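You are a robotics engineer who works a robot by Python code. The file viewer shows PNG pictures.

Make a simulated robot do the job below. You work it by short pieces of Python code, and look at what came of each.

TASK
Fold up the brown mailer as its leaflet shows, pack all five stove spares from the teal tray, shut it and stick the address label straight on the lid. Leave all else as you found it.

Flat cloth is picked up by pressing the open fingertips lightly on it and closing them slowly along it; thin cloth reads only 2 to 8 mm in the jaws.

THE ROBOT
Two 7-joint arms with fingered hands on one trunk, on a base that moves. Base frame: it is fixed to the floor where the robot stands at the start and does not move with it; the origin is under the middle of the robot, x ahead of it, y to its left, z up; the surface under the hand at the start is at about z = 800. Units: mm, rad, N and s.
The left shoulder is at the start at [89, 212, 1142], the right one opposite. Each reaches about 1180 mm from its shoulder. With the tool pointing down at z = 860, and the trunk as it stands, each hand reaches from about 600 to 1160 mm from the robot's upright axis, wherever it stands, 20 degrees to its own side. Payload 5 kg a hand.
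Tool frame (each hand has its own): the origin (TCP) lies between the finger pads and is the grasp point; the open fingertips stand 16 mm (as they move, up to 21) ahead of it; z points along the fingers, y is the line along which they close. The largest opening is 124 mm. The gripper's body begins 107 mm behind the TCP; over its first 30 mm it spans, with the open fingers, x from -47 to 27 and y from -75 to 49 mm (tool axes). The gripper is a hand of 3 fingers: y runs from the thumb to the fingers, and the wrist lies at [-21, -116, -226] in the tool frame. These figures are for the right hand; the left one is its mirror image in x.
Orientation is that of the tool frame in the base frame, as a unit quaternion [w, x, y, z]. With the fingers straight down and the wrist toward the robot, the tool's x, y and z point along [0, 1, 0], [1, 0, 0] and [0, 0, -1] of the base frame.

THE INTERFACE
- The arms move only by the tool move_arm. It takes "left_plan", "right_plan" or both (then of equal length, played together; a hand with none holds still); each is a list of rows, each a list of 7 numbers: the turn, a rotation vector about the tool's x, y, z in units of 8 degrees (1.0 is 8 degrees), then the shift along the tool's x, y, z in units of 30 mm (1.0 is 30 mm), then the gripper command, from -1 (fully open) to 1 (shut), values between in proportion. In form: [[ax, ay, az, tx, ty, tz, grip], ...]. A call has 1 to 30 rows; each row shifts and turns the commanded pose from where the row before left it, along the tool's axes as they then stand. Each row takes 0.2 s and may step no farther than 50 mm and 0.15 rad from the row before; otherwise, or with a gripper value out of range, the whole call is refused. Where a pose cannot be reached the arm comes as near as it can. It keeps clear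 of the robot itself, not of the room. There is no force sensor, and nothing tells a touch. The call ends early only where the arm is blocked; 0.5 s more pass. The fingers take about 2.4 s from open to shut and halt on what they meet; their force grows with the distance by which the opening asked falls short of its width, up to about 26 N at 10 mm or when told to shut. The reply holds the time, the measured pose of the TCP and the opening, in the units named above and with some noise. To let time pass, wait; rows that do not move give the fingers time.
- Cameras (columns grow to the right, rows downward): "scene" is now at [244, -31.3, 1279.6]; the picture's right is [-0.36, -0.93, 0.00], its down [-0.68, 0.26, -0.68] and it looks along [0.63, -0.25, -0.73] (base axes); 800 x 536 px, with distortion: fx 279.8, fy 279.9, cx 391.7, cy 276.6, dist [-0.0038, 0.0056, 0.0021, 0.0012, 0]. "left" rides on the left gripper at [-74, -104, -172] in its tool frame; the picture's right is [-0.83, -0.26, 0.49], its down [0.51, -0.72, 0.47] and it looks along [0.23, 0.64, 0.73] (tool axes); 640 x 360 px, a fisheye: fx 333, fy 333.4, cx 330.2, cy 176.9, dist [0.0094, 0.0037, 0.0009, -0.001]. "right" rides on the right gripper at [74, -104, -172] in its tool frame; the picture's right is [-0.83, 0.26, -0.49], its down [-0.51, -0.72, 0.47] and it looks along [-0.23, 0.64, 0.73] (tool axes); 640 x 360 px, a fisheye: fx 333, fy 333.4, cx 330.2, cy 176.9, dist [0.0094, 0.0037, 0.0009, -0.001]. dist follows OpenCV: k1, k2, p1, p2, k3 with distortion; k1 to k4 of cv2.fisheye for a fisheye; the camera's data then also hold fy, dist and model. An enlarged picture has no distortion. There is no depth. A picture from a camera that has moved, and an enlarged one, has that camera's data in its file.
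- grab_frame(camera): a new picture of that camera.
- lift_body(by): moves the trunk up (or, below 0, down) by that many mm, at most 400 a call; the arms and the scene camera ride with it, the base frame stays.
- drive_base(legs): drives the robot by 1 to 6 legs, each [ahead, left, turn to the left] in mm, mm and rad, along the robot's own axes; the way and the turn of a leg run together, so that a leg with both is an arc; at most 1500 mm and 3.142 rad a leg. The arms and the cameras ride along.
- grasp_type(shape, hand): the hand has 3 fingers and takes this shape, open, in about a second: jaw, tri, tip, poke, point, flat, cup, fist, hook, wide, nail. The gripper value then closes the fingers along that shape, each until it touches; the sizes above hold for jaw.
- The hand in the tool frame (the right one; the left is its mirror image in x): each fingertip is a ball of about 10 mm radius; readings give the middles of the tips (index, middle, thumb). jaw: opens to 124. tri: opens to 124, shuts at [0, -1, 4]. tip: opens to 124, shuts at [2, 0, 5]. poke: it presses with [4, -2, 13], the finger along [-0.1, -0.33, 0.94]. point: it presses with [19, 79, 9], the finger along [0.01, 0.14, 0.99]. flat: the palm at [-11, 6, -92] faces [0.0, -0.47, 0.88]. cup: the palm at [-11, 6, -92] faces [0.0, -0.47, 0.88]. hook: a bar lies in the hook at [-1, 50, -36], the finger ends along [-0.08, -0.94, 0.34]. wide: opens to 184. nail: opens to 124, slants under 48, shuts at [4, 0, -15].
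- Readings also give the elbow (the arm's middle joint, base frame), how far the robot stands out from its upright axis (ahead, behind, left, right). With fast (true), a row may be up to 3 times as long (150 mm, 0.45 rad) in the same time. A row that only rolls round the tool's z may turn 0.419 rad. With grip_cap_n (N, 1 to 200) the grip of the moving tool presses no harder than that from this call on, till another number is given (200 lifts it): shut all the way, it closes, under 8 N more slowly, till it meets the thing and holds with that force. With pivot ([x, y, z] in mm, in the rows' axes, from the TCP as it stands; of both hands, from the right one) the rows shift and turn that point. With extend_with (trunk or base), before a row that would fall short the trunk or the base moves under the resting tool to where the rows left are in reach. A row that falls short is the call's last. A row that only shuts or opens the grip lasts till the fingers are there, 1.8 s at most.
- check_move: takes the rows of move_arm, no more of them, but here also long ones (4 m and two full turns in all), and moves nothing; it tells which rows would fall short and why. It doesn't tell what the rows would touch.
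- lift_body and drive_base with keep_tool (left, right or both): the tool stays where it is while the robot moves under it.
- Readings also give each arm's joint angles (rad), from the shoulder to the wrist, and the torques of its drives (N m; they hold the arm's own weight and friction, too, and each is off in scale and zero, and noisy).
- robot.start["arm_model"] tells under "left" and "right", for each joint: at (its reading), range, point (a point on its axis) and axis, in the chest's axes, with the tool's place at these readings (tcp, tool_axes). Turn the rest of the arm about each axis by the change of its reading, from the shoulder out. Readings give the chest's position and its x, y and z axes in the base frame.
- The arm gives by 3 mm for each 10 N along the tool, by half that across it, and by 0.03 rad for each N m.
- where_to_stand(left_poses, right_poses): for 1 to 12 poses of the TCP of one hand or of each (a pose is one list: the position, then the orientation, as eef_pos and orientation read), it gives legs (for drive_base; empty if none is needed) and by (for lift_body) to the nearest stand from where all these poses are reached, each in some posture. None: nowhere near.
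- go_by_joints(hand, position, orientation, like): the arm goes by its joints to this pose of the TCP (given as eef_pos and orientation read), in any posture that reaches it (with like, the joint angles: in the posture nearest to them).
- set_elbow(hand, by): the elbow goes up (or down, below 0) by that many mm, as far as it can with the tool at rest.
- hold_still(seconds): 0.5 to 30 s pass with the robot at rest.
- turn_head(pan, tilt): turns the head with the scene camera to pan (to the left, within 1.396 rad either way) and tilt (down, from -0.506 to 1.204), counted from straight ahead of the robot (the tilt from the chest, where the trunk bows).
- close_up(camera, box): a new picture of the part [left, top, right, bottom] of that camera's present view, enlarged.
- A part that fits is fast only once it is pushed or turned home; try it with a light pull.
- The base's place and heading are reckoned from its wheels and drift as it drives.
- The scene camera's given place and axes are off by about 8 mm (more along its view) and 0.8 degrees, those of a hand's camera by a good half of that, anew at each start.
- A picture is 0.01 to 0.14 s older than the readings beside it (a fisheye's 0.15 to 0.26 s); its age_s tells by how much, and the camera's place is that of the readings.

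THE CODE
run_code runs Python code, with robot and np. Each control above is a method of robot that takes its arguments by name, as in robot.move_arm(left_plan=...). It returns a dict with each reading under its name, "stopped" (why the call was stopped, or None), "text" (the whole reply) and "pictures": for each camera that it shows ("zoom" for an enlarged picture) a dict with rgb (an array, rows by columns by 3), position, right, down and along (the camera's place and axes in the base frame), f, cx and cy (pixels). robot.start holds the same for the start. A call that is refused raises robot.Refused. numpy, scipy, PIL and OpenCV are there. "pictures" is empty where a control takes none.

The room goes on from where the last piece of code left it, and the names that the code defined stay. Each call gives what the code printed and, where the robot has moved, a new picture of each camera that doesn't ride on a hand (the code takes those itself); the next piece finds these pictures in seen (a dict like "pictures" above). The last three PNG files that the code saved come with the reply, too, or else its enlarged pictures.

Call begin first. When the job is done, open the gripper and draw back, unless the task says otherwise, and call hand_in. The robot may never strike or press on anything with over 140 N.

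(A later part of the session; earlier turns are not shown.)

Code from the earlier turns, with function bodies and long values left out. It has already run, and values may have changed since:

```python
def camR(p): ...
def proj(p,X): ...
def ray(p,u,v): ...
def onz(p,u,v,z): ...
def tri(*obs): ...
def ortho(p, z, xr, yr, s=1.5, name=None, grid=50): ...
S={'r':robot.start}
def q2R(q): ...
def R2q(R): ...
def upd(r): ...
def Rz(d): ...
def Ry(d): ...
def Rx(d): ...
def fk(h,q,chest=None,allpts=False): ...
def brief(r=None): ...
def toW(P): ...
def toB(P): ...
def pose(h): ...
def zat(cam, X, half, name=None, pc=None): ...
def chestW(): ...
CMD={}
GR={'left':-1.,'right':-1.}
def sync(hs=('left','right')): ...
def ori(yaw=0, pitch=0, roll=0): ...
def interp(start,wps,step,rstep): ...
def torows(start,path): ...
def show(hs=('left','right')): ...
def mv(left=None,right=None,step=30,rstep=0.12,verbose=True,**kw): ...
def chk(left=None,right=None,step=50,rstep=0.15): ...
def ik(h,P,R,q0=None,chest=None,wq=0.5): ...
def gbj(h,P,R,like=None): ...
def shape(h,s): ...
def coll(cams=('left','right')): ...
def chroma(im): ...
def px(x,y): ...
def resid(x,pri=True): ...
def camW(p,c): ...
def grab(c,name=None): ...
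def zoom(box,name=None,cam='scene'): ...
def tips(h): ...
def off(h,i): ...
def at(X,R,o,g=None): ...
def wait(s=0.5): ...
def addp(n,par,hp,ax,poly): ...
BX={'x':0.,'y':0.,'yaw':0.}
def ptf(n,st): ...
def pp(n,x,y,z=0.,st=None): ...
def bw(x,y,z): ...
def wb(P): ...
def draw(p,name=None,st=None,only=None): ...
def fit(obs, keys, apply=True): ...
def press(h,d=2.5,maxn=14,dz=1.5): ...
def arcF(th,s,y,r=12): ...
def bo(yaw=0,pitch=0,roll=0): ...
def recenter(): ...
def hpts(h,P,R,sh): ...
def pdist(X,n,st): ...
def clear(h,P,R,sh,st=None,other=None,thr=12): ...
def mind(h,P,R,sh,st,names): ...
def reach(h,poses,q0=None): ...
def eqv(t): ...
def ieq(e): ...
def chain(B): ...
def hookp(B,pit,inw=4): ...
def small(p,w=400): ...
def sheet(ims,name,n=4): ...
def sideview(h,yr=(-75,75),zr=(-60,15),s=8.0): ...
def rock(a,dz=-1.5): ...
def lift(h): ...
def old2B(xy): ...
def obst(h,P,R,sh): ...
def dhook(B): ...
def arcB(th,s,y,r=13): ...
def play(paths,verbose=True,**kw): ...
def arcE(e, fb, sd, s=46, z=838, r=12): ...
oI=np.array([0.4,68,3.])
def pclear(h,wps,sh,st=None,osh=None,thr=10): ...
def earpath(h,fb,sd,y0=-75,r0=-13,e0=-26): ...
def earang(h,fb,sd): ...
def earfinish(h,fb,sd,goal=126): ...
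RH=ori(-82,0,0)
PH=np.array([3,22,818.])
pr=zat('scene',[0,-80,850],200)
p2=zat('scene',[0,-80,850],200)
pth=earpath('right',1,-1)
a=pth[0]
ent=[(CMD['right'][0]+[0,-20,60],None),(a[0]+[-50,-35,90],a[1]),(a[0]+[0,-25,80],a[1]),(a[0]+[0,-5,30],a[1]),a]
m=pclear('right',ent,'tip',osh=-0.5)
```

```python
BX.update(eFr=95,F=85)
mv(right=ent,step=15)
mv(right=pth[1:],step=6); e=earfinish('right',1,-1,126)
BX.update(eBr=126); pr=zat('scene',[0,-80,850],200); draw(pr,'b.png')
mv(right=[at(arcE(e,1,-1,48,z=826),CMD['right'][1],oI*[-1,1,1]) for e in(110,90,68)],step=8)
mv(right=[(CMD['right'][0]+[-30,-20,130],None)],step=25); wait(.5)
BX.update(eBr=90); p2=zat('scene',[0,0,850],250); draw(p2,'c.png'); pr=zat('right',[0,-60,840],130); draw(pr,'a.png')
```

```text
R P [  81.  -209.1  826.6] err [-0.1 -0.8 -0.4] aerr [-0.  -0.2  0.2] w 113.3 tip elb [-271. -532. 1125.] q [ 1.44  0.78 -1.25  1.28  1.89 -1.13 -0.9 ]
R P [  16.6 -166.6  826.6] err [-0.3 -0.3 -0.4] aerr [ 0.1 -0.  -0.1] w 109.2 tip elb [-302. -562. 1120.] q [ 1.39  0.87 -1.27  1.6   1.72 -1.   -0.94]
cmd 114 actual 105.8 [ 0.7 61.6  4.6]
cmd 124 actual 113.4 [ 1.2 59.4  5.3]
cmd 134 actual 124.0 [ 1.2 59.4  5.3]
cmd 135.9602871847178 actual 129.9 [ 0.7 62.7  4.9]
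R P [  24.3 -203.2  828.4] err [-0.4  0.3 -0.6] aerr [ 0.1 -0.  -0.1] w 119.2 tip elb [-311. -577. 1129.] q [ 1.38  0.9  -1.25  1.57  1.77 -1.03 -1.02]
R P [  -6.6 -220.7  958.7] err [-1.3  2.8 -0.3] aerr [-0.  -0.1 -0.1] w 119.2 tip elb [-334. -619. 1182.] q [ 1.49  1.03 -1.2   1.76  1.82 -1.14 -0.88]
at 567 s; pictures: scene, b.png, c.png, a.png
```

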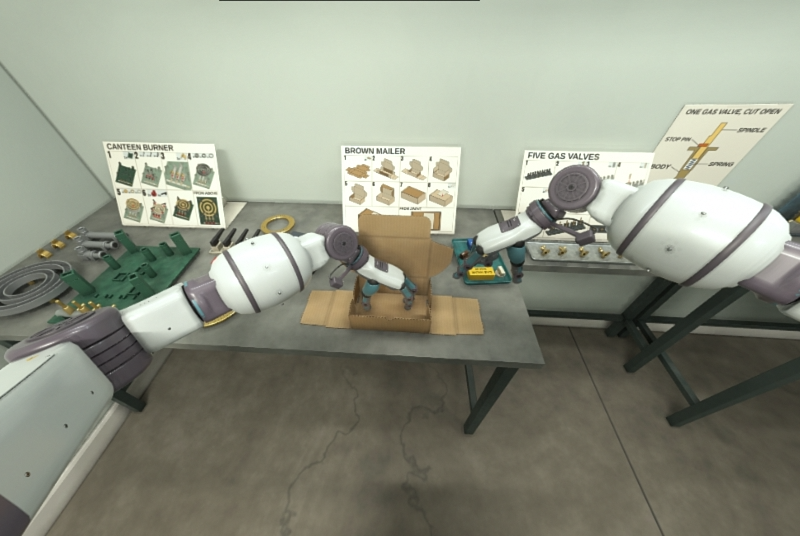

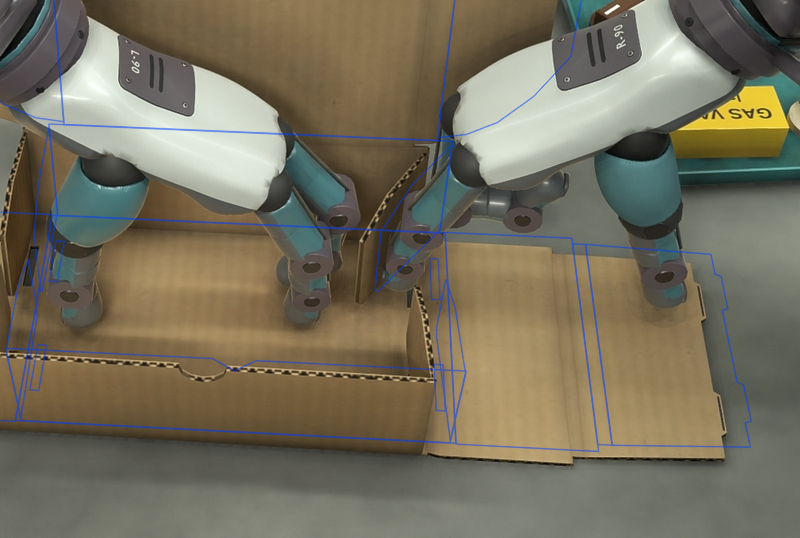

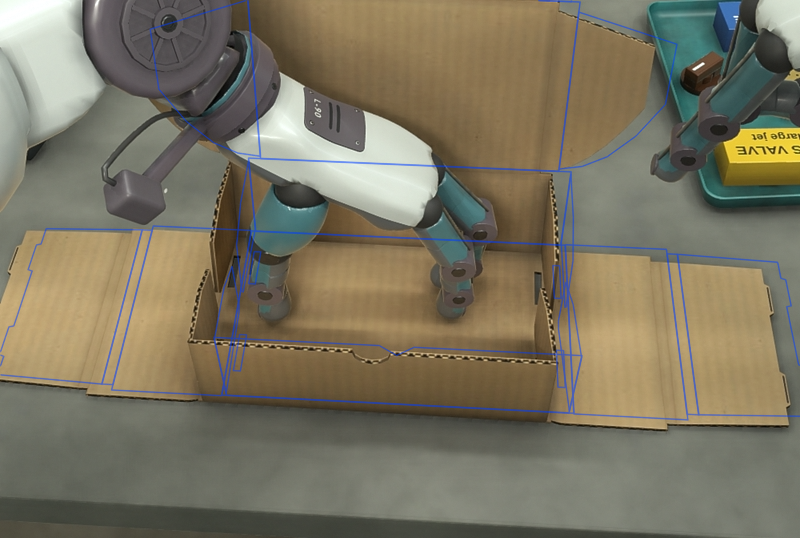

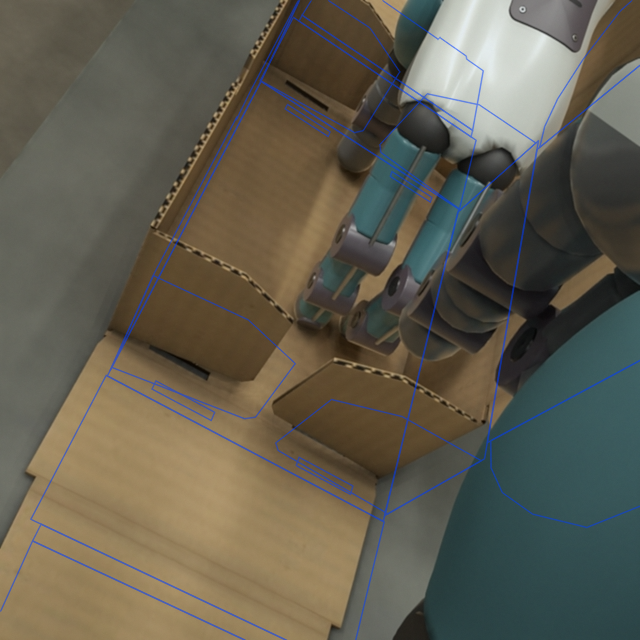

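```python
fit([(p2,140,231,'Sl',68,177.5),(p2,27,231,'Il',61,251.5),(p2,665,250,'Sr',68,-177.5),(p2,667,428,'Sr',-68,-177.5),(p2,787,424,'Ir',-61,-251.5),(p2,87,392,'Sl',-68,177.5),(pr,28,470,'Sr',-68,-177.5),(pr,342,626,'Sr',68,-177.5),
(p2,371,359,'F',-126,0),(p2,190,340,'F',-136,105.5),(p2,556,363,'F',-136,-105.5),(pr,152,230,'F',-136,-105.5),(pr,291,319,'eFr',-118,-167.5),(pr,254,379,'eFr',-74,-167.5),(p2,541,289,'eFr',-118,-167.5),
(pr,334,359,'eBr',118,-167.5),(pr,274,403,'eBr',74,-167.5),(pr,487,424,'B',136,-105.5),(p2,553,173,'B',136,-105.5),(p2,208,269,'eFl',-118,167.5),(p2,210,246,'eBl',118,167.5),(p2,560,3,'lid',266,-97.5),(p2,654,44,'Dr',239,-157.5)],['x','y','yaw','F','B','eFr','eBr','eFl','eBl','lid','Dr'])
recenter(); draw(p2,'a.png') if False else None
p2=zat('scene',[0,0,850],300); draw(p2,'c.png'); show()
print('table edge',onz(p2,10,470,800.5))
```

```text
{'x': -4.9, 'y': 11.7, 'yaw': -0.7, 'F': 84.5, 'B': 84.9, 'eFr': 98.3, 'eBr': 93.7, 'eFl': 88.9, 'eBl': 86.8, 'lid': -1.4, 'Dr': -3.4} res [ 4.04  1.43 11.17  0.65  1.49  1.    3.25  3.22  1.53  1.1   1.1   2.36
  1.57  0.3   1.36  0.25  1.15  3.77  1.65  0.23  1.34  0.23  1.38]
L P [  7.   11.3 817.9] err [-0.7  0.9  4.4] aerr [-0.2 -0.4  0.3] w 91.8 jaw elb [-318.  431. 1067.] q [ 1.35  0.6  -1.23  1.58  1.49 -1.02 -0.72]
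R P [   1.3 -232.2  958.8] err [-1.3  3.  -0.2] aerr [ 0.1 -0.1 -0.1] w 119.2 tip elb [-321. -635. 1182.] q [ 1.5   1.03 -1.2   1.76  1.82 -1.14 -0.88]
table edge [-156.77  258.57  800.5 ]
at 567 s; pictures: c.png
```

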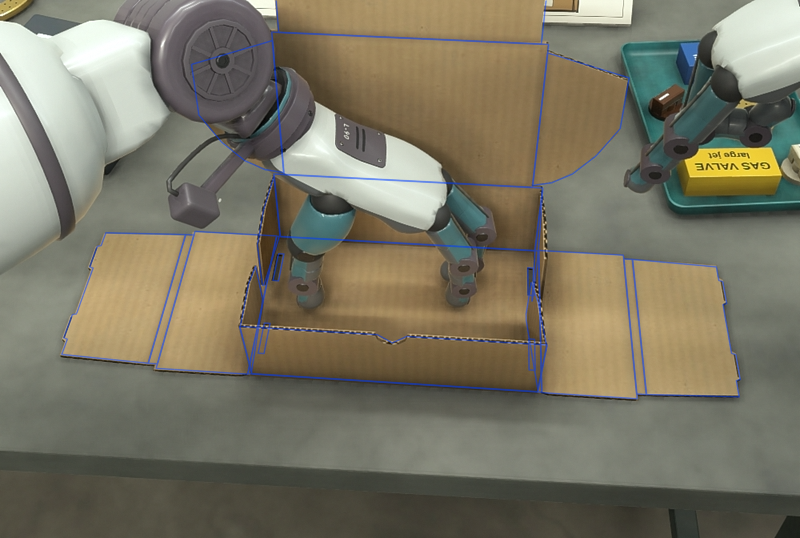

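```python
print(onz(p2,10,453,800.5),onz(p2,400,477,800.5),onz(p2,790,496,800.5))
mv(right=([-60,-300,960],ori(88,20)))
shape('right','jaw'); wait(.5); shape('right','nail'); wait(.5); mv(right=(None,None,0.25)); print(S['r']['right_fingertips'])
P,R=CMD['left']; print(S['r']['left_joint torques'])
mv(left=(P+[-60,0,0],R),step=8); wait(.5); BX['x']=-60
p2=zat('scene',[-60,0,850],300); draw(p2,'c.png')
```

```text
[-144.02  262.96  800.5 ] [-142.09  -10.71  800.5 ] [-136.54 -274.84  800.5 ]
R P [ -60.8 -299.9  960.4] err [-0.8  0.1  0.4] aerr [ 0.  -0.   0.1] w 119.1 tip elb [-430. -698. 1194.] q [ 1.24  1.27 -1.06  1.81  2.3  -0.99 -1.32]
right jaw [[8.8, 71.2, 2.4], [-15.0, 63.3, 5.3], [0.9, -71.8, 2.4]] 111.7 None
right nail [[0.2, 70.9, 3.2], [-13.5, -3.7, -55.1], [0.9, -71.8, 2.4]] 119.2 None
R P [ -60.6 -299.9  960.3] err [-0.6  0.1  0.3] aerr [-0.2 -0.   0.1] w 45.8 nail elb [-429. -697. 1195.] q [ 1.24  1.27 -1.06  1.81  2.3  -0.99 -1.32]
[[1.8, 32.8, -13.9], [-12.9, -3.3, -56.5], [2.1, -33.9, -16.7]]
[46.43, 2.13, 13.43, 3.96, 0.31, 0.8, 0.24]
L P [-51.8  10.3 819.3] err [ 0.5 -0.1  5.8] aerr [-0.2 -0.5  0.1] w 92.8 jaw elb [-345.  460. 1070.] q [ 1.31  0.68 -1.25  1.76  1.42 -0.99 -0.61]
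at 576 s; pictures: scene, c.png
```

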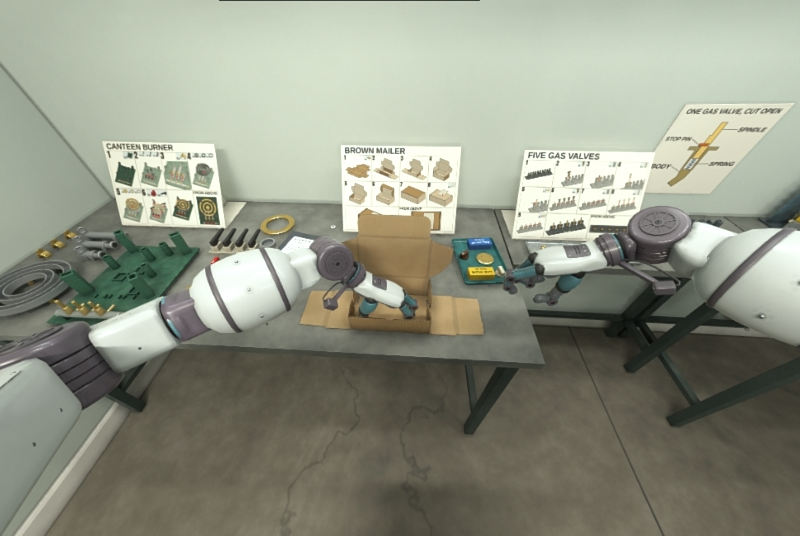

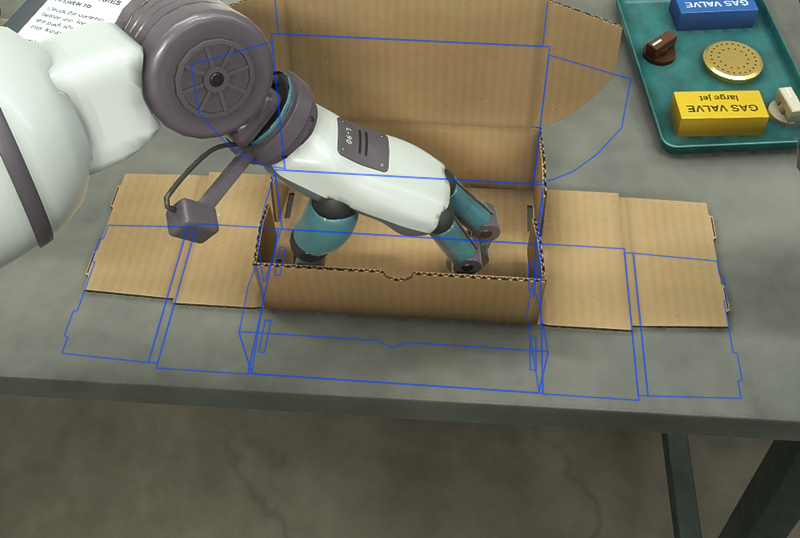

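```python
BX['x']=0
P,R=CMD['left']
mv(left=[(P+[8,0,8],R),(P+[40,0,20],R)],step=8); wait(.5)
p2=zat('scene',[0,0,850],250); draw(p2,'c.png'); pr=zat('right',[0,-30,840],160); draw(pr,'b.png')
```

```text
L P [-12.6  11.1 834.1] err [-0.4  0.7  0.6] aerr [ 0.  -0.1  0.3] w 93.5 jaw elb [-323.  442. 1074.] q [ 1.35  0.63 -1.22  1.66  1.47 -1.04 -0.66]
at 579 s; pictures: scene, c.png, b.png
```

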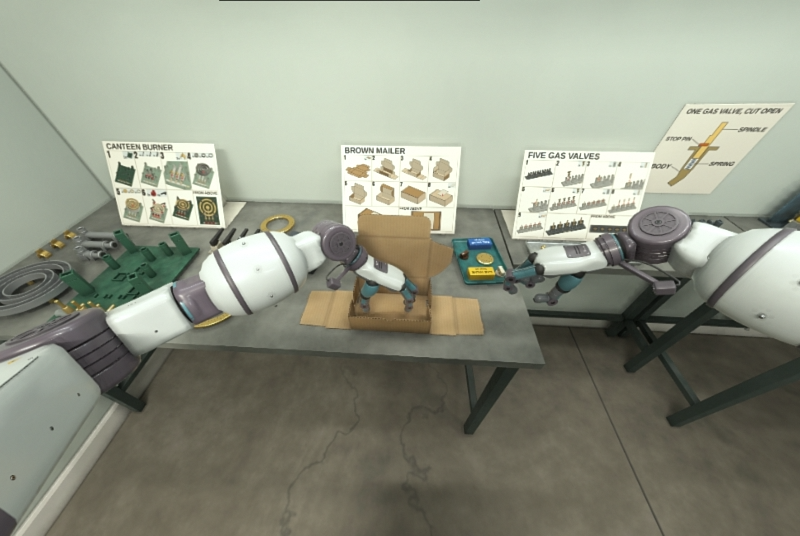

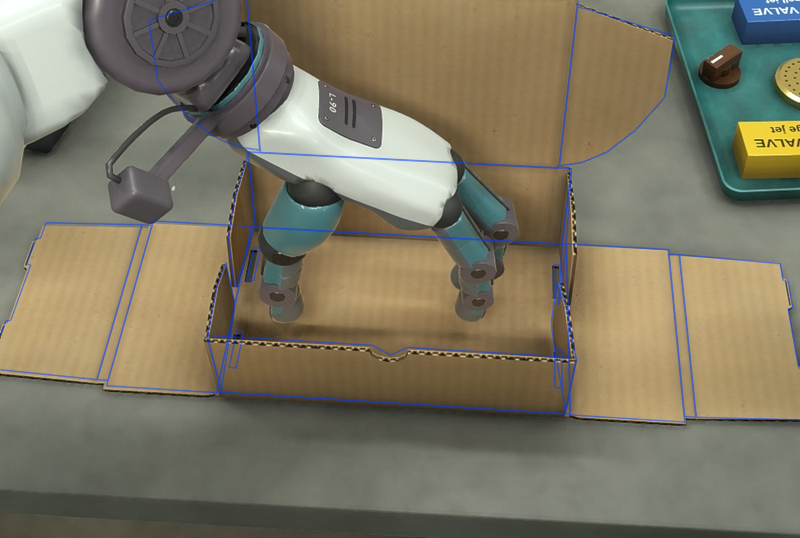

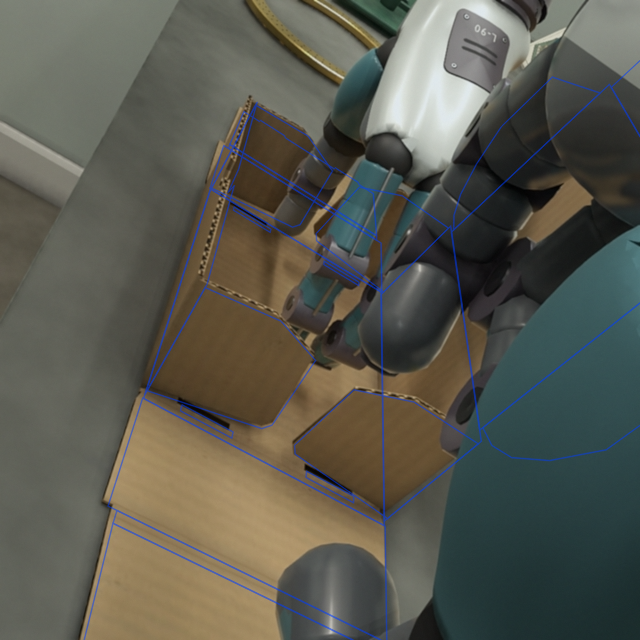

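```python
RD=ori(-85.5,0,-14); oM=(off('left',0)+off('left',2))/2
a=at([-56,0,818],RD,oM); print(clear('left',a[0],RD,-0.5,thr=10)); print([(a[0]+RD@np.array(t)).round(1) for t in S['r']['left_fingertips']])
b=at([-56-116,0,818],RD,oM); chk(left=[a,b])
mv(left=[at([-35,0,822],RD,oM),a],step=8)
mv(left=b,step=8); wait(.5); BX['x']=-116
p2=zat('scene',[-110,0,850],300); draw(p2,'c.png')
```

```text
F/i1:0 F/i2:0 base/m2:0 F/t2:1 table/m2:2 F/i0:4 base/t2:5 F/t1:6 base/i2:6
[array([-55.7, -57.5, 818.8]), array([-33.6, -54.9, 813.2]), array([-56.3,  57.5, 817.2])]
every row is in reach
left fingertips at the last pose, as now bent (base frame): [[441.0, -416.0, 819.0], [464.0, -413.0, 814.0], [433.0, -302.0, 818.0]]
L P [-50.7  -1.1 824. ] err [ 0.5 -0.8  3.1] aerr [-0.2 -0.1  0.2] w 92.8 jaw elb [-309.  421. 1063.] q [ 1.35  0.58 -1.23  1.56  1.68 -1.19 -0.72]
L P [-167.    -0.8  822.4] err [ 0.2 -0.6  1.5] aerr [-0.5 -0.3  0.2] w 94.5 jaw elb [-367.  478. 1061.] q [ 1.26  0.73 -1.26  1.89  1.57 -1.09 -0.55]
at 585 s; pictures: scene, c.png
```

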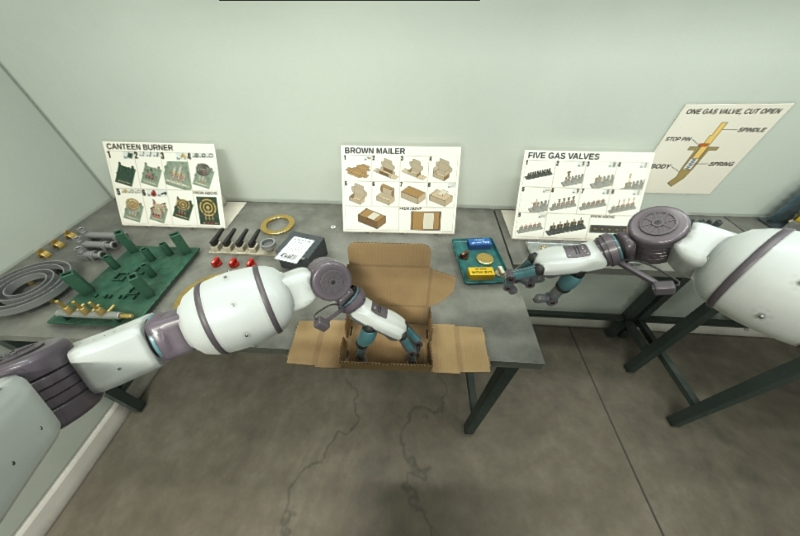

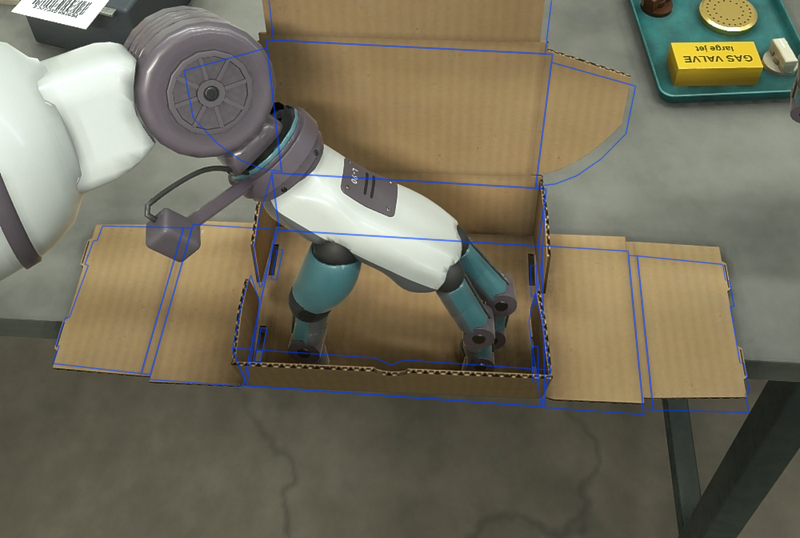

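```python
P,R=CMD['left']
mv(left=[(P+[15,0,10],R),([-105,20,840],ori(-82,0,0))],step=8); wait(.5)
p2=zat('scene',[-110,0,850],300); draw(p2,'c.png'); pr=zat('right',[-110,-60,840],160); draw(pr,'b.png')
```

```text
L P [-105.2   19.7  840.5] err [-0.2 -0.3  0.5] aerr [0.3 0.1 0.2] w 94.2 jaw elb [-369.  492. 1076.] q [ 1.3   0.77 -1.25  1.92  1.39 -1.01 -0.52]
at 588 s; pictures: scene, c.png, b.png
```

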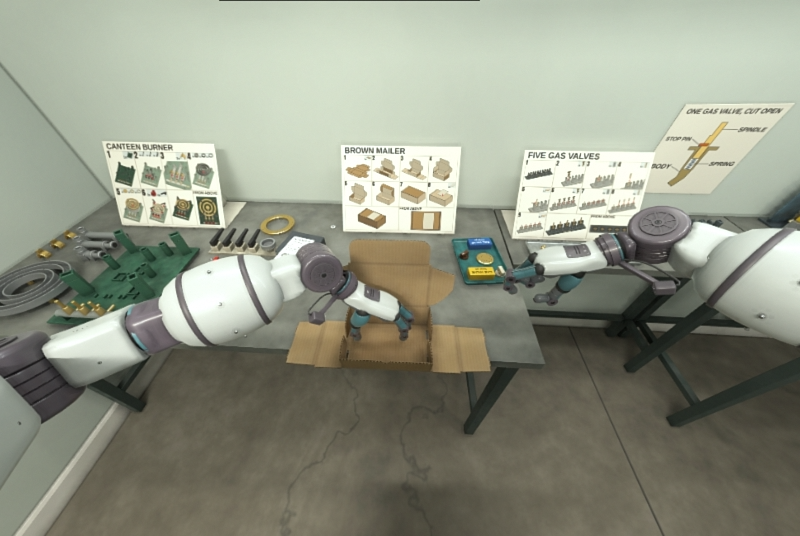

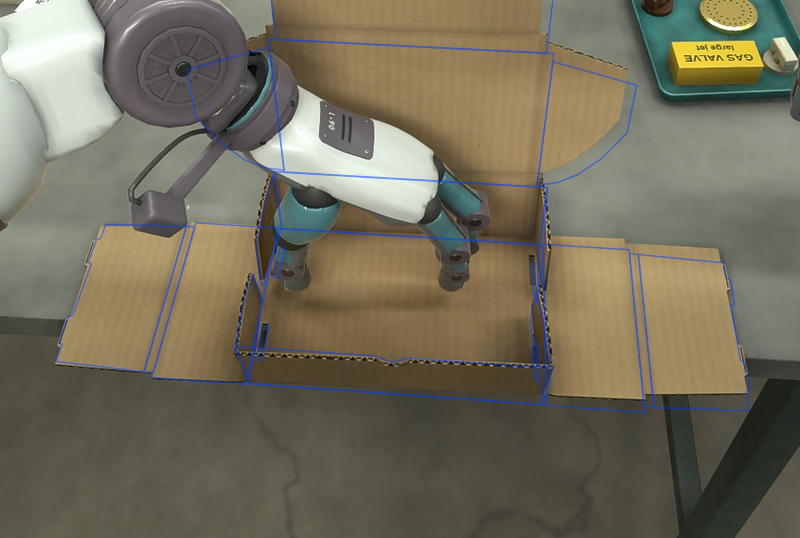

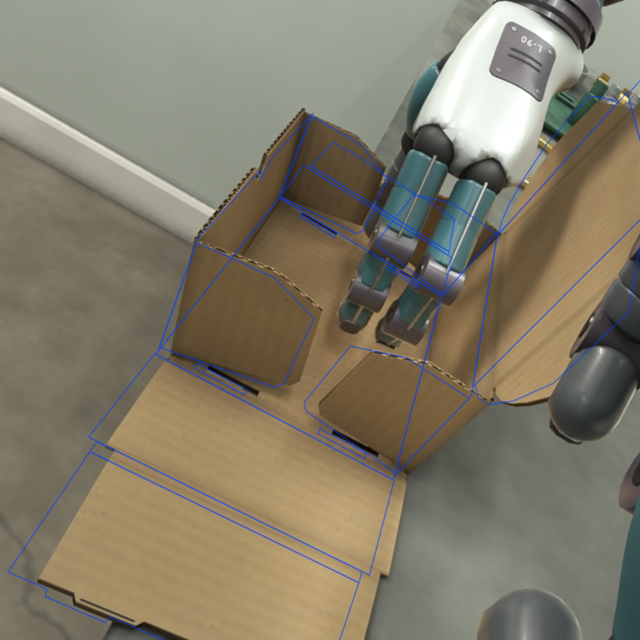

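```python
fit([(p2,56,364,'Il',-61,251.5),(p2,152,378,'Sl',-68,177.5),(p2,625,240,'Sr',68,-177.5),(p2,643,399,'Sr',-68,-177.5),(p2,746,393,'Ir',-61,-251.5),(p2,717,249,'Ir',61,-251.5),(pr,107,445,'Sr',-68,-177.5),(pr,391,575,'Sr',68,-177.5),(pr,38,580,'Ir',-61,-251.5),
(p2,394,364,'F',-126,0),(p2,235,351,'F',-136,105.5),(p2,552,367,'F',-136,-105.5),(pr,198,242,'F',-136,-105.5),(pr,321,309,'eFr',-118,-167.5),(pr,300,382,'eFr',-74,-167.5),
(pr,372,351,'eBr',118,-167.5),(pr,319,405,'eBr',74,-167.5),(pr,488,402,'B',136,-105.5),(p2,540,174,'B',136,-105.5),(p2,547,33,'lid',266,-97.5),(p2,627,69,'Dr',239,-157.5)],['x','y','yaw','F','B','eFr','eBr','lid','Dr'])
recenter()
p2=zat('scene',[0,0,850],300); print('edge',onz(p2,20,319,800.5),onz(p2,780,361,800.5))
RH=ori(-82,0,0); PH=np.array([12,25,818.])
oT=off('right',2)
def side_state(Sg,sd,contact=126):
    # natural chain for a push on the inner panel
    n='l' if sd>0 else 'r'; U=I=10
    for i in range(20):
        d=contact-76; mI=d; mU=d+7*np.cos(np.radians(I)); mS=mU+69*np.cos(np.radians(U+I))
        U=0.5*U+0.5*ieq(eqv(Sg)*mU/mS*136/128); I=0.5*I+0.5*ieq(eqv(Sg)*mI/mS*136/128)
    return dict(BX,**{'S'+n:Sg,'U'+n:U,'I'+n:I})
def sideA(Sg,sd,x,R,o,c=130):
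    st=side_state(Sg,sd,c); n='l' if sd>0 else 'r'
    return at(pp('I'+n,x,sd*(108.5+c),-13,st),R,o),st
RR=ori(88,30)
for Sg in(0,10,25,45,65,80,92):
    a,st=sideA(Sg,-1,-48 if Sg<20 else -20,RR,oT); print(Sg,round(st['Ur']),round(st['Ir']),a[0].round(),clear('right',a[0],RR,'nail',st,(PH,RH,-0.5),thr=8))
```

```text
{'x': -111.5, 'y': 1.6, 'yaw': 1.6, 'F': 79.3, 'B': 81.7, 'eFr': 98.4, 'eBr': 91.8, 'lid': -2.8, 'Dr': 1.0} res [0.91 0.51 1.49 0.27 1.13 0.93 1.22 1.91 1.85 0.85 1.23 0.44 0.4  1.21
 1.32 0.4  0.75 0.87 1.77 0.77 0.66]
edge [-26.65 289.64 800.5 ] [ -34.2  -281.66  800.5 ]
0 0 0 [ -45. -201.  791.] table/t1:-31 Ir/t2:2 Ir/t1:5 Sr/i2:7 Ur/i2:7 Ir/i2:8 other:i1/i1:124
10 5 4 [ -45. -201.  824.] Ir/t2:2 table/t1:2 other:i0/i1:125
25 11 9 [ -17. -186.  867.] Ir/t2:2 table/t1:44 other:m0/i1:105
45 13 12 [ -17. -154.  905.] Ir/t2:1 table/t1:83 other:i0/i1:87
65 16 14 [ -17. -110.  929.] Ir/t2:1 other:palm/i1:59 table/t1:106
80 18 16 [-17. -72. 934.] Ir/t2:1 other:palm/i2:37 table/t1:112
92 23 18 [-17. -39. 928.] Ir/t2:1 other:palm/i2:14 table/t1:106
at 588 s; pictures: 686_zoom.png
```

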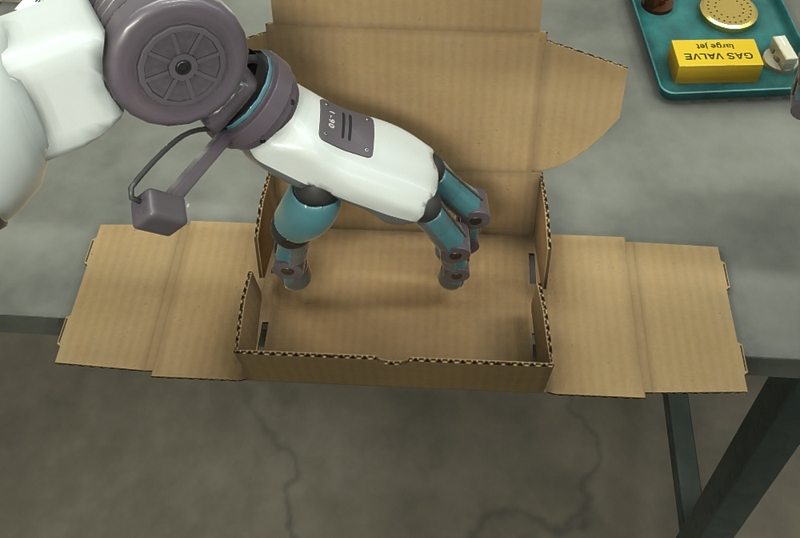

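```python
mv(left=(PH+[0,0,6],RH),step=10); press('left',4)
RR=ori(80,30)
ent=[at([-62,-285,880],RR,oT),at([-60,-280,787],RR,oT),at([-52,-238,787],RR,oT)]
chk(right=ent); reach('right',ent[1:])
mv(right=ent[:2],step=15); 
zat('scene',[-50,-240,800],130,'a.png')
mv(right=ent[2],step=8); print(tips('right'))
w=[at([-52,-238,800],RR,oT)]+[sideA(Sg,-1,x,RR,oT)[0] for Sg,x in((6,-49),(12,-46),(20,-40),(30,-35))]
mv(right=w,step=8); BX.update(side_state(30,-1,130))
p2=zat('scene',[0,-100,850],230); draw(p2,'c.png')
```

```text
L P [ 10.8  25.7 823.9] err [-1.2  0.7 -0.1] aerr [ 0.2  0.3 -0.1] w 94.2 jaw elb [-247.  497. 1074.] q [ 1.28  0.77 -1.25  1.9   1.38 -0.98 -0.53]
press left cmd [ 12.  25. 812.] e 5.1 tips [[11.1, -32.8, 813.2], [34.5, -28.2, 812.0], [2.6, 82.3, 813.4]]
every row is in reach
right fingertips at the last pose, as now bent (base frame): [[473.0, -536.0, 818.0], [484.0, -591.0, 837.0], [469.0, -595.0, 787.0]]
[ -51. -243.  789.] e 0.0 [ 0.25  0.63  0.01  1.87  1.73 -1.26 -1.3 ] elb [-503. -534.  905.] wr [ -67. -457.  927.]
[ -43. -201.  789.] e 0.0 [ 0.29  0.65 -0.1   1.89  1.71 -1.16 -1.25] elb [-485. -538.  909.] wr [ -59. -415.  927.]
R P [ -52.  -241.7  790.8] err [-0.7  1.5  1.3] aerr [-0.1 -0.1 -0.1] w 46.1 nail elb [-380. -689. 1138.] q [ 0.85  1.25 -1.1   1.87  2.57 -0.61 -1.8 ]
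R P [ -42.5 -200.3  789.5] err [0.9 1.  0. ] aerr [-0.2 -0.1 -0.1] w 46.1 nail elb [-358. -673. 1123.] q [ 0.91  1.19 -1.16  1.89  2.49 -0.55 -1.7 ]
[[ -40.54 -178.73  817.86]
 [ -35.28 -232.98  836.91]
 [ -51.15 -237.05  787.14]]
R P [ -26.6 -181.1  878.5] err [-0.2 -0.4  0.9] aerr [-0.2 -0.1 -0.1] w 45.7 nail elb [-349. -682. 1157.] q [ 1.06  1.23 -1.17  2.01  2.38 -0.54 -1.45]
at 602 s; pictures: scene, a.png, c.png
```

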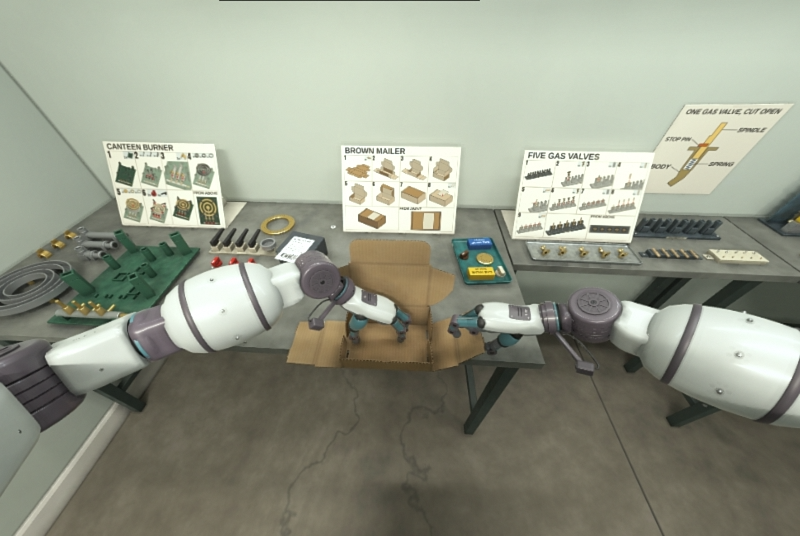

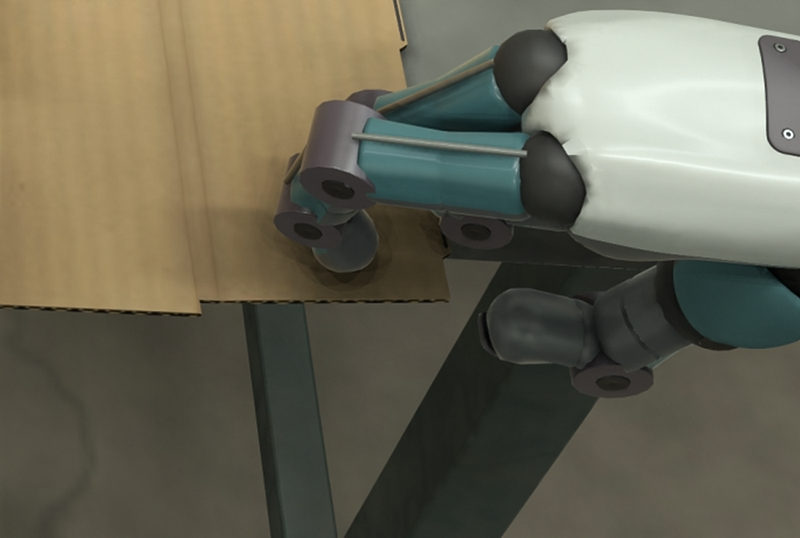

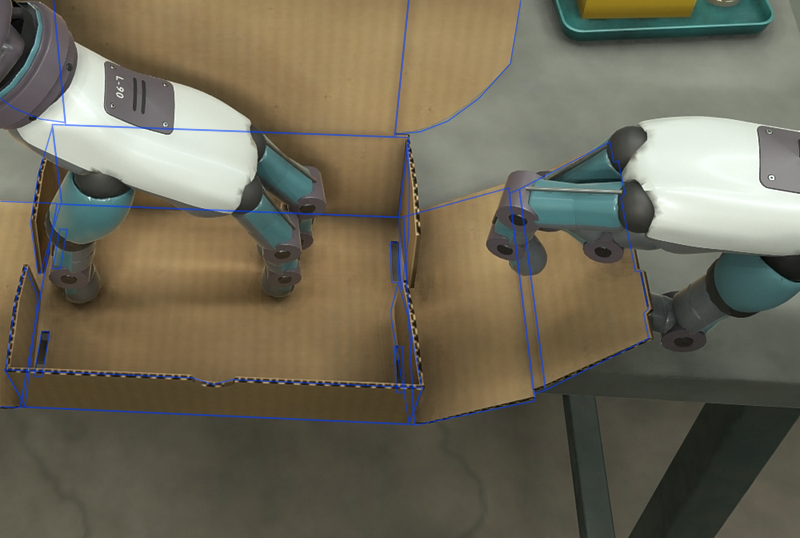

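```python
RR=ori(85,28)
w=[sideA(Sg,-1,x,RR,oT,128)[0] for Sg,x in((38,-28),(46,-22),(54,-16),(62,-12),(70,-10),(78,-10),(85,-10),(91,-10))]
mv(right=w,step=8); wait(.5); BX.update(side_state(90,-1,128))
p2=zat('scene',[0,-70,870],230); draw(p2,'c.png'); pl=zat('left',[0,-100,860],130); draw(pl,'b.png'); pr=zat('right',[0,-100,860],130); draw(pr,'a.png')
```

```text
R P [ -4.5 -46.5 927.6] err [ 0.1 -0.2 -0.4] aerr [-0.3 -0.2 -0.2] w 46.0 nail elb [-238. -624. 1145.] q [ 1.38  1.01 -1.38  2.03  2.01 -0.49 -0.96]
at 607 s; pictures: scene, c.png, b.png, a.png
```

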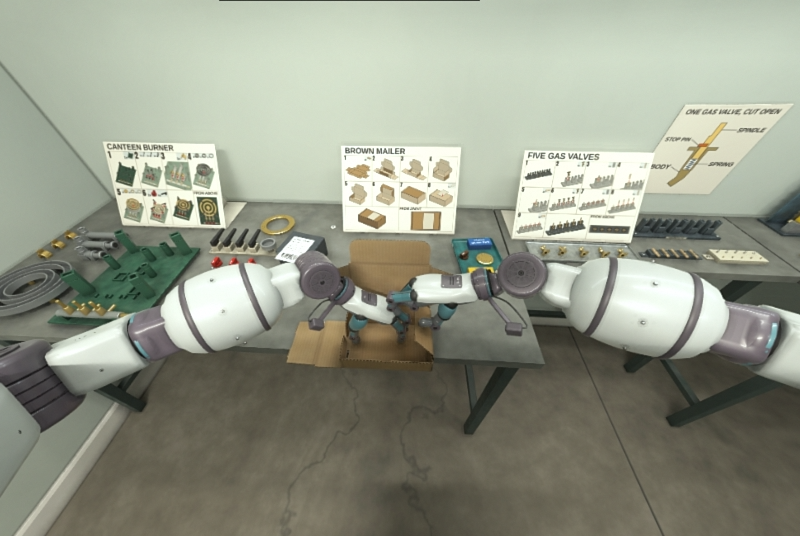

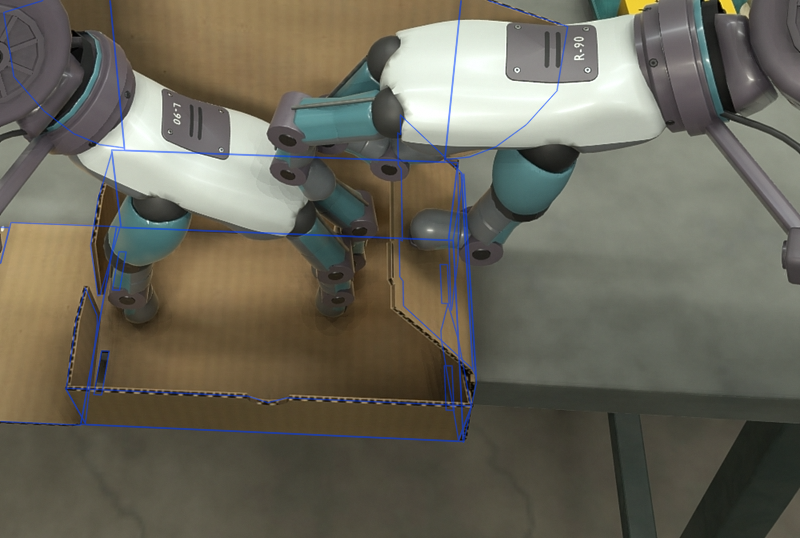

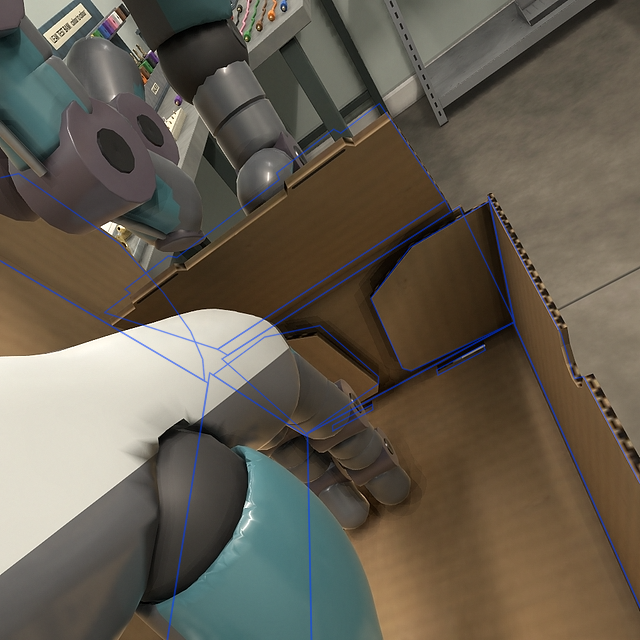

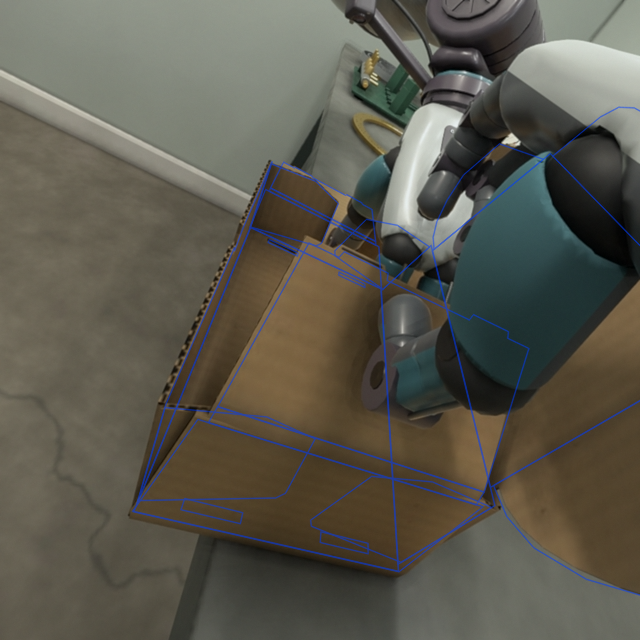

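```python
w=[sideA(Sg,-1,-10,RR,oT,128)[0] for Sg in(80,70,60,50,42)]
mv(right=w,step=10); P,R=CMD['right']
mv(right=[(P+[0,-50,25],R),(P+[0,-70,110],R)],step=15); wait(.5)
BX.update(Sr=55,Ur=3,Ir=1)
p2=zat('scene',[0,-70,870],260); draw(p2,'c.png'); pr=zat('right',[0,-120,860],150); draw(pr,'a.png')
```

```text
R P [  -5.  -159.2  896. ] err [-0.3  0.5 -1. ] aerr [-0.1 -0.3 -0.4] w 45.8 nail elb [-310. -668. 1153.] q [ 1.2   1.17 -1.23  1.96  2.3  -0.63 -1.34]
R P [  -5.9 -229.3 1005.3] err [-1.3  0.4 -1.7] aerr [-0.3 -0.3 -0.4] w 45.8 nail elb [-355. -700. 1211.] q [ 1.25  1.33 -1.1   2.02  2.4  -0.79 -1.29]
at 613 s; pictures: scene, c.png, a.png
```

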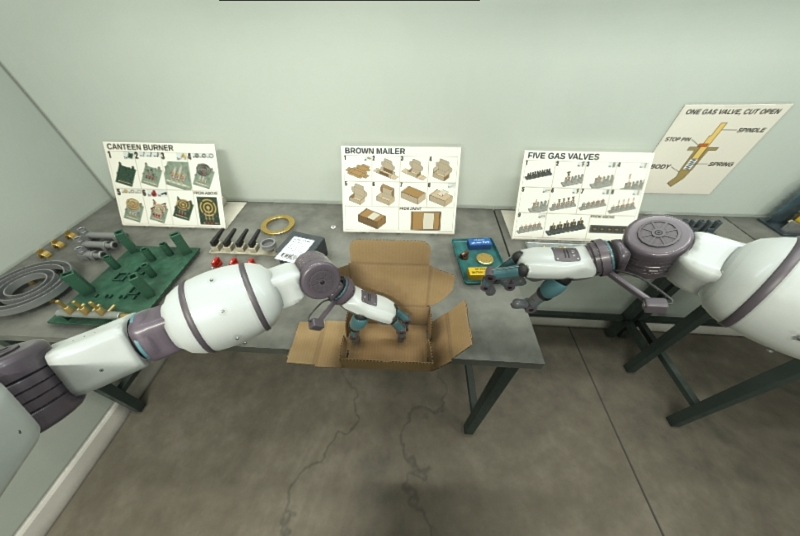

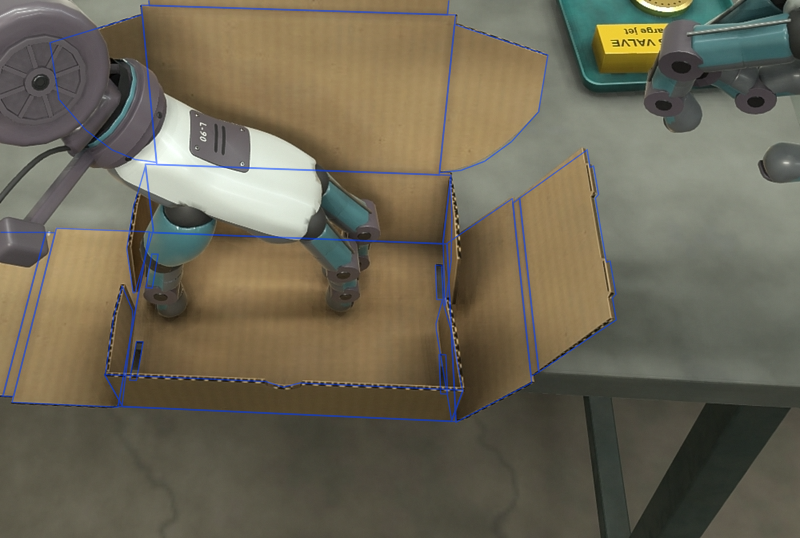

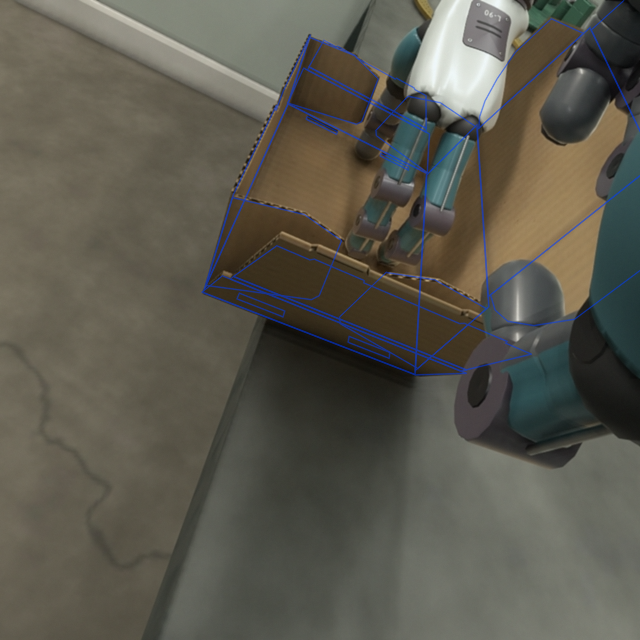

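```python
P,R=CMD['left']
mv(left=[(P+[-3,0,110],R),([-50,240,980],ori(-82,20))],right=([-20,-230,1030],ori(82,5)),step=25)
shape('right','jaw'); shape('left','nail'); wait(.5); mv(right=(None,None,-0.5),left=(None,None,0.25)); wait(.5); print(S['r']['left_fingertips'],S['r']['right_fingertips'])
RH=ori(82,0,0); PH=np.array([12,-23,818.])
ent=[([0,-40,990],RH),(PH+[-4,0,100],RH),(PH+[0,0,6],RH)]
m=pclear('right',ent,-0.5,osh='nail')
mv(right=ent,step=20); press('right',4)
oT=off('left',2); RL=ori(-80,30)
ent=[at([-60,285,880],RL,oT),at([-58,280,787],RL,oT),at([-48,238,787],RL,oT)]
chk(left=ent); reach('left',ent[1:],S['r']['left_joint angles'])
mv(left=ent[:2],step=15); 
zat('scene',[-50,240,800],130,'a.png'); p2=zat('scene',[0,70,870],260); draw(p2,'c.png')
```

```text
L P [-54.1 239.5 980.2] err [-4.1 -0.5  0.2] aerr [-0.2 -0.3  0.3] w 93.4 jaw elb [-448.  638. 1205.] q [ 1.09  1.35 -0.91  2.03  2.24 -0.92 -1.23]
R P [ -20.6 -229.9 1028.8] err [-0.6  0.1 -1.2] aerr [-0.   0.2 -0.1] w 45.8 nail elb [-319. -693. 1236.] q [ 1.52  1.29 -1.2   2.16  1.87 -0.98 -0.65]
right jaw [[8.7, 69.3, 4.7], [-15.3, 63.6, 4.7], [1.3, -70.9, 2.9]] 114.6 None
left nail [[-0.2, 70.6, 3.1], [13.1, -3.5, -54.6], [-0.9, -71.8, 2.1]] 116.4 None
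L P [-54.1 239.5 980.1] err [-4.1 -0.5  0.1] aerr [-0.2 -0.1  0.3] w 46.7 nail elb [-448.  638. 1205.] q [ 1.09  1.35 -0.91  2.03  2.24 -0.92 -1.23]
R P [ -20.7 -229.9 1028.7] err [-0.7  0.1 -1.3] aerr [-0.   0.2 -0.1] w 95.3 jaw elb [-319. -693. 1236.] q [ 1.52  1.29 -1.2   2.16  1.87 -0.98 -0.65]
[[-2.6, 33.2, -14.3], [13.3, -4.4, -57.3], [-3.0, -33.7, -16.4]] [[8.6, 56.5, 4.4], [-15.7, 56.9, 5.2], [0.8, -56.6, 3.9]]
base/m2:6@[ 12. -23. 824.] | table/m2:9@[ 12. -23. 824.] | other:i1/m0:155@[  5. -30. 947.]
R P [ 10.8 -23.1 823.1] err [-1.2 -0.1 -0.9] aerr [ 0.1  0.2 -0.2] w 95.4 jaw elb [-169. -539. 1106.] q [ 1.4   0.77 -1.44  1.93  1.3  -0.84 -0.29]
press right cmd [ 12.  -23.  813.5] e 5.4 tips [[11.6, 34.9, 815.0], [36.5, 29.7, 814.3], [3.7, -78.3, 814.2]]
every row is in reach
left fingertips at the last pose, as now bent (base frame): [[441.0, -179.0, 818.0], [442.0, -123.0, 837.0], [425.0, -122.0, 787.0]]
[-49. 244. 790.] e 0.0 [ 0.76  1.15 -0.88  1.72  2.42 -0.88 -1.72] elb [-446.  603. 1099.] wr [-64. 457. 927.]
[-39. 202. 790.] e 0.0 [ 0.8   1.1  -0.91  1.75  2.35 -0.83 -1.64] elb [-431.  591. 1082.] wr [-54. 415. 927.]
L P [-49.1 243.5 789.6] err [-0.5 -0.2 -0. ] aerr [-0.2  0.   0.1] w 45.7 nail elb [-444.  606. 1107.] q [ 0.8   1.17 -0.93  1.73  2.46 -0.86 -1.74]
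at 636 s; pictures: scene, a.png, c.png
```

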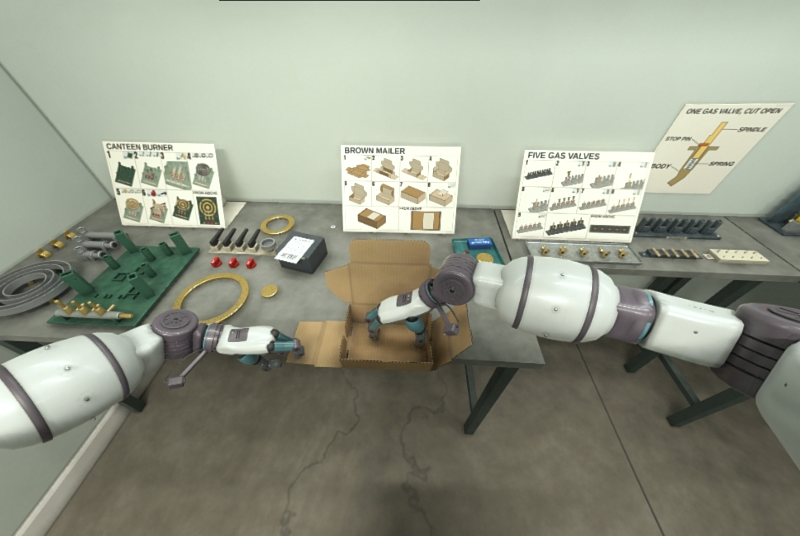

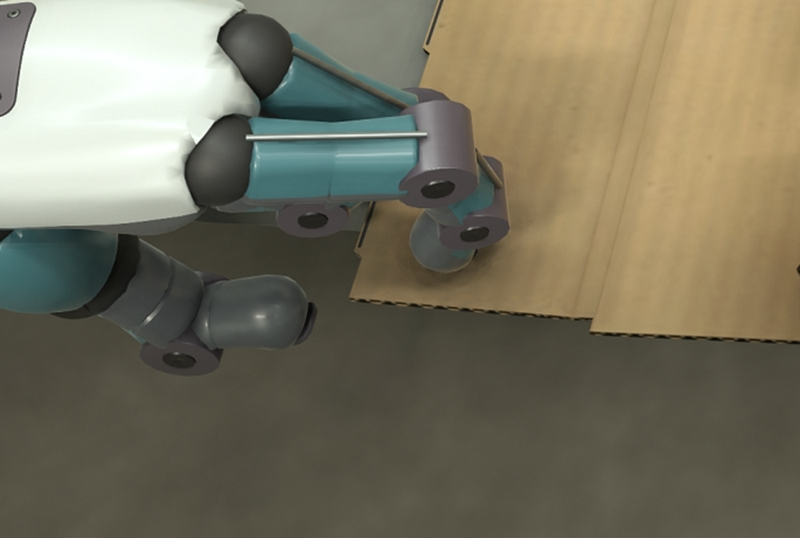

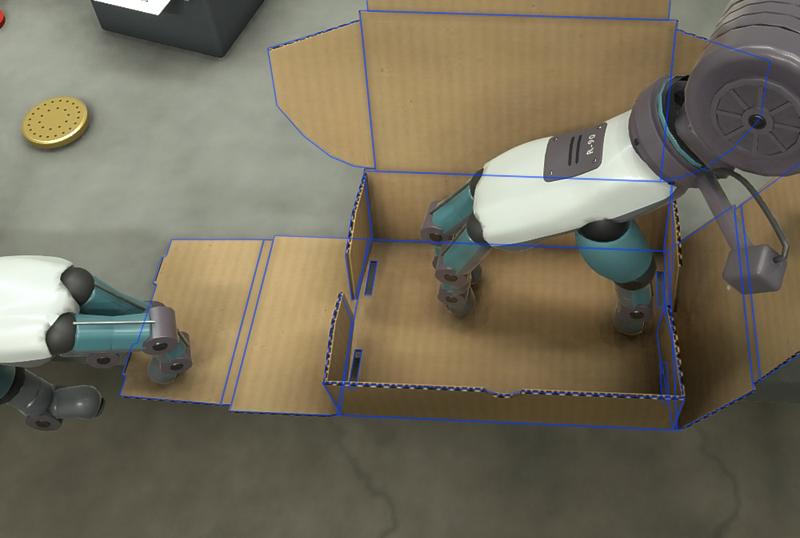

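```python
mv(left=ent[2],step=8)
w=[at([-48,238,800],RL,oT)]+[sideA(Sg,1,x,RL,oT)[0] for Sg,x in((6,-47),(12,-44),(20,-40),(30,-35))]
RL=ori(-85,28)
w+=[sideA(Sg,1,x,RL,oT,128)[0] for Sg,x in((38,-28),(46,-22),(54,-16),(62,-12),(70,-10),(78,-10),(85,-10),(91,-10))]
mv(left=w,step=8); wait(.5); BX.update(side_state(90,1,128))
p2=zat('scene',[0,70,870],230); draw(p2,'c.png'); pr=zat('right',[0,100,860],130); draw(pr,'b.png')
w=[sideA(Sg,1,-10,RL,oT,128)[0] for Sg in(80,70,60,50,42)]
mv(left=w,step=10); P,R=CMD['left']
mv(left=[(P+[0,50,25],R),(P+[0,70,110],R)],step=15); wait(.5)
BX.update(Sl=55,Ul=3,Il=1)
p2=zat('scene',[0,0,870],300); draw(p2,'a.png')
```

```text
L P [-41.4 202.2 787.9] err [-2.9  0.5 -1.7] aerr [-0.2  0.   0.1] w 45.7 nail elb [-424.  596. 1093.] q [ 0.84  1.12 -0.98  1.76  2.4  -0.8  -1.68]
L P [ -4.4  46.9 929.9] err [-0.6  0.2  1.7] aerr [-0.1 -0.4  0.2] w 46.1 nail elb [-323.  562. 1101.] q [ 1.19  0.98 -1.1   1.96  2.06 -0.75 -1.09]
L P [ -6.3 161.1 897.1] err [-2.6  1.  -0.1] aerr [-0.  -0.3  0.2] w 46.0 nail elb [-379.  593. 1115.] q [ 1.06  1.1  -1.    1.85  2.27 -0.88 -1.39]
L P [  -5.4  231.4 1005.8] err [-1.6  1.2 -1.4] aerr [-0.1 -0.2  0. ] w 46.0 nail elb [-408.  623. 1177.] q [ 1.15  1.24 -0.91  1.87  2.39 -1.02 -1.34]
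at 653 s; pictures: scene, c.png, b.png, a.png
```

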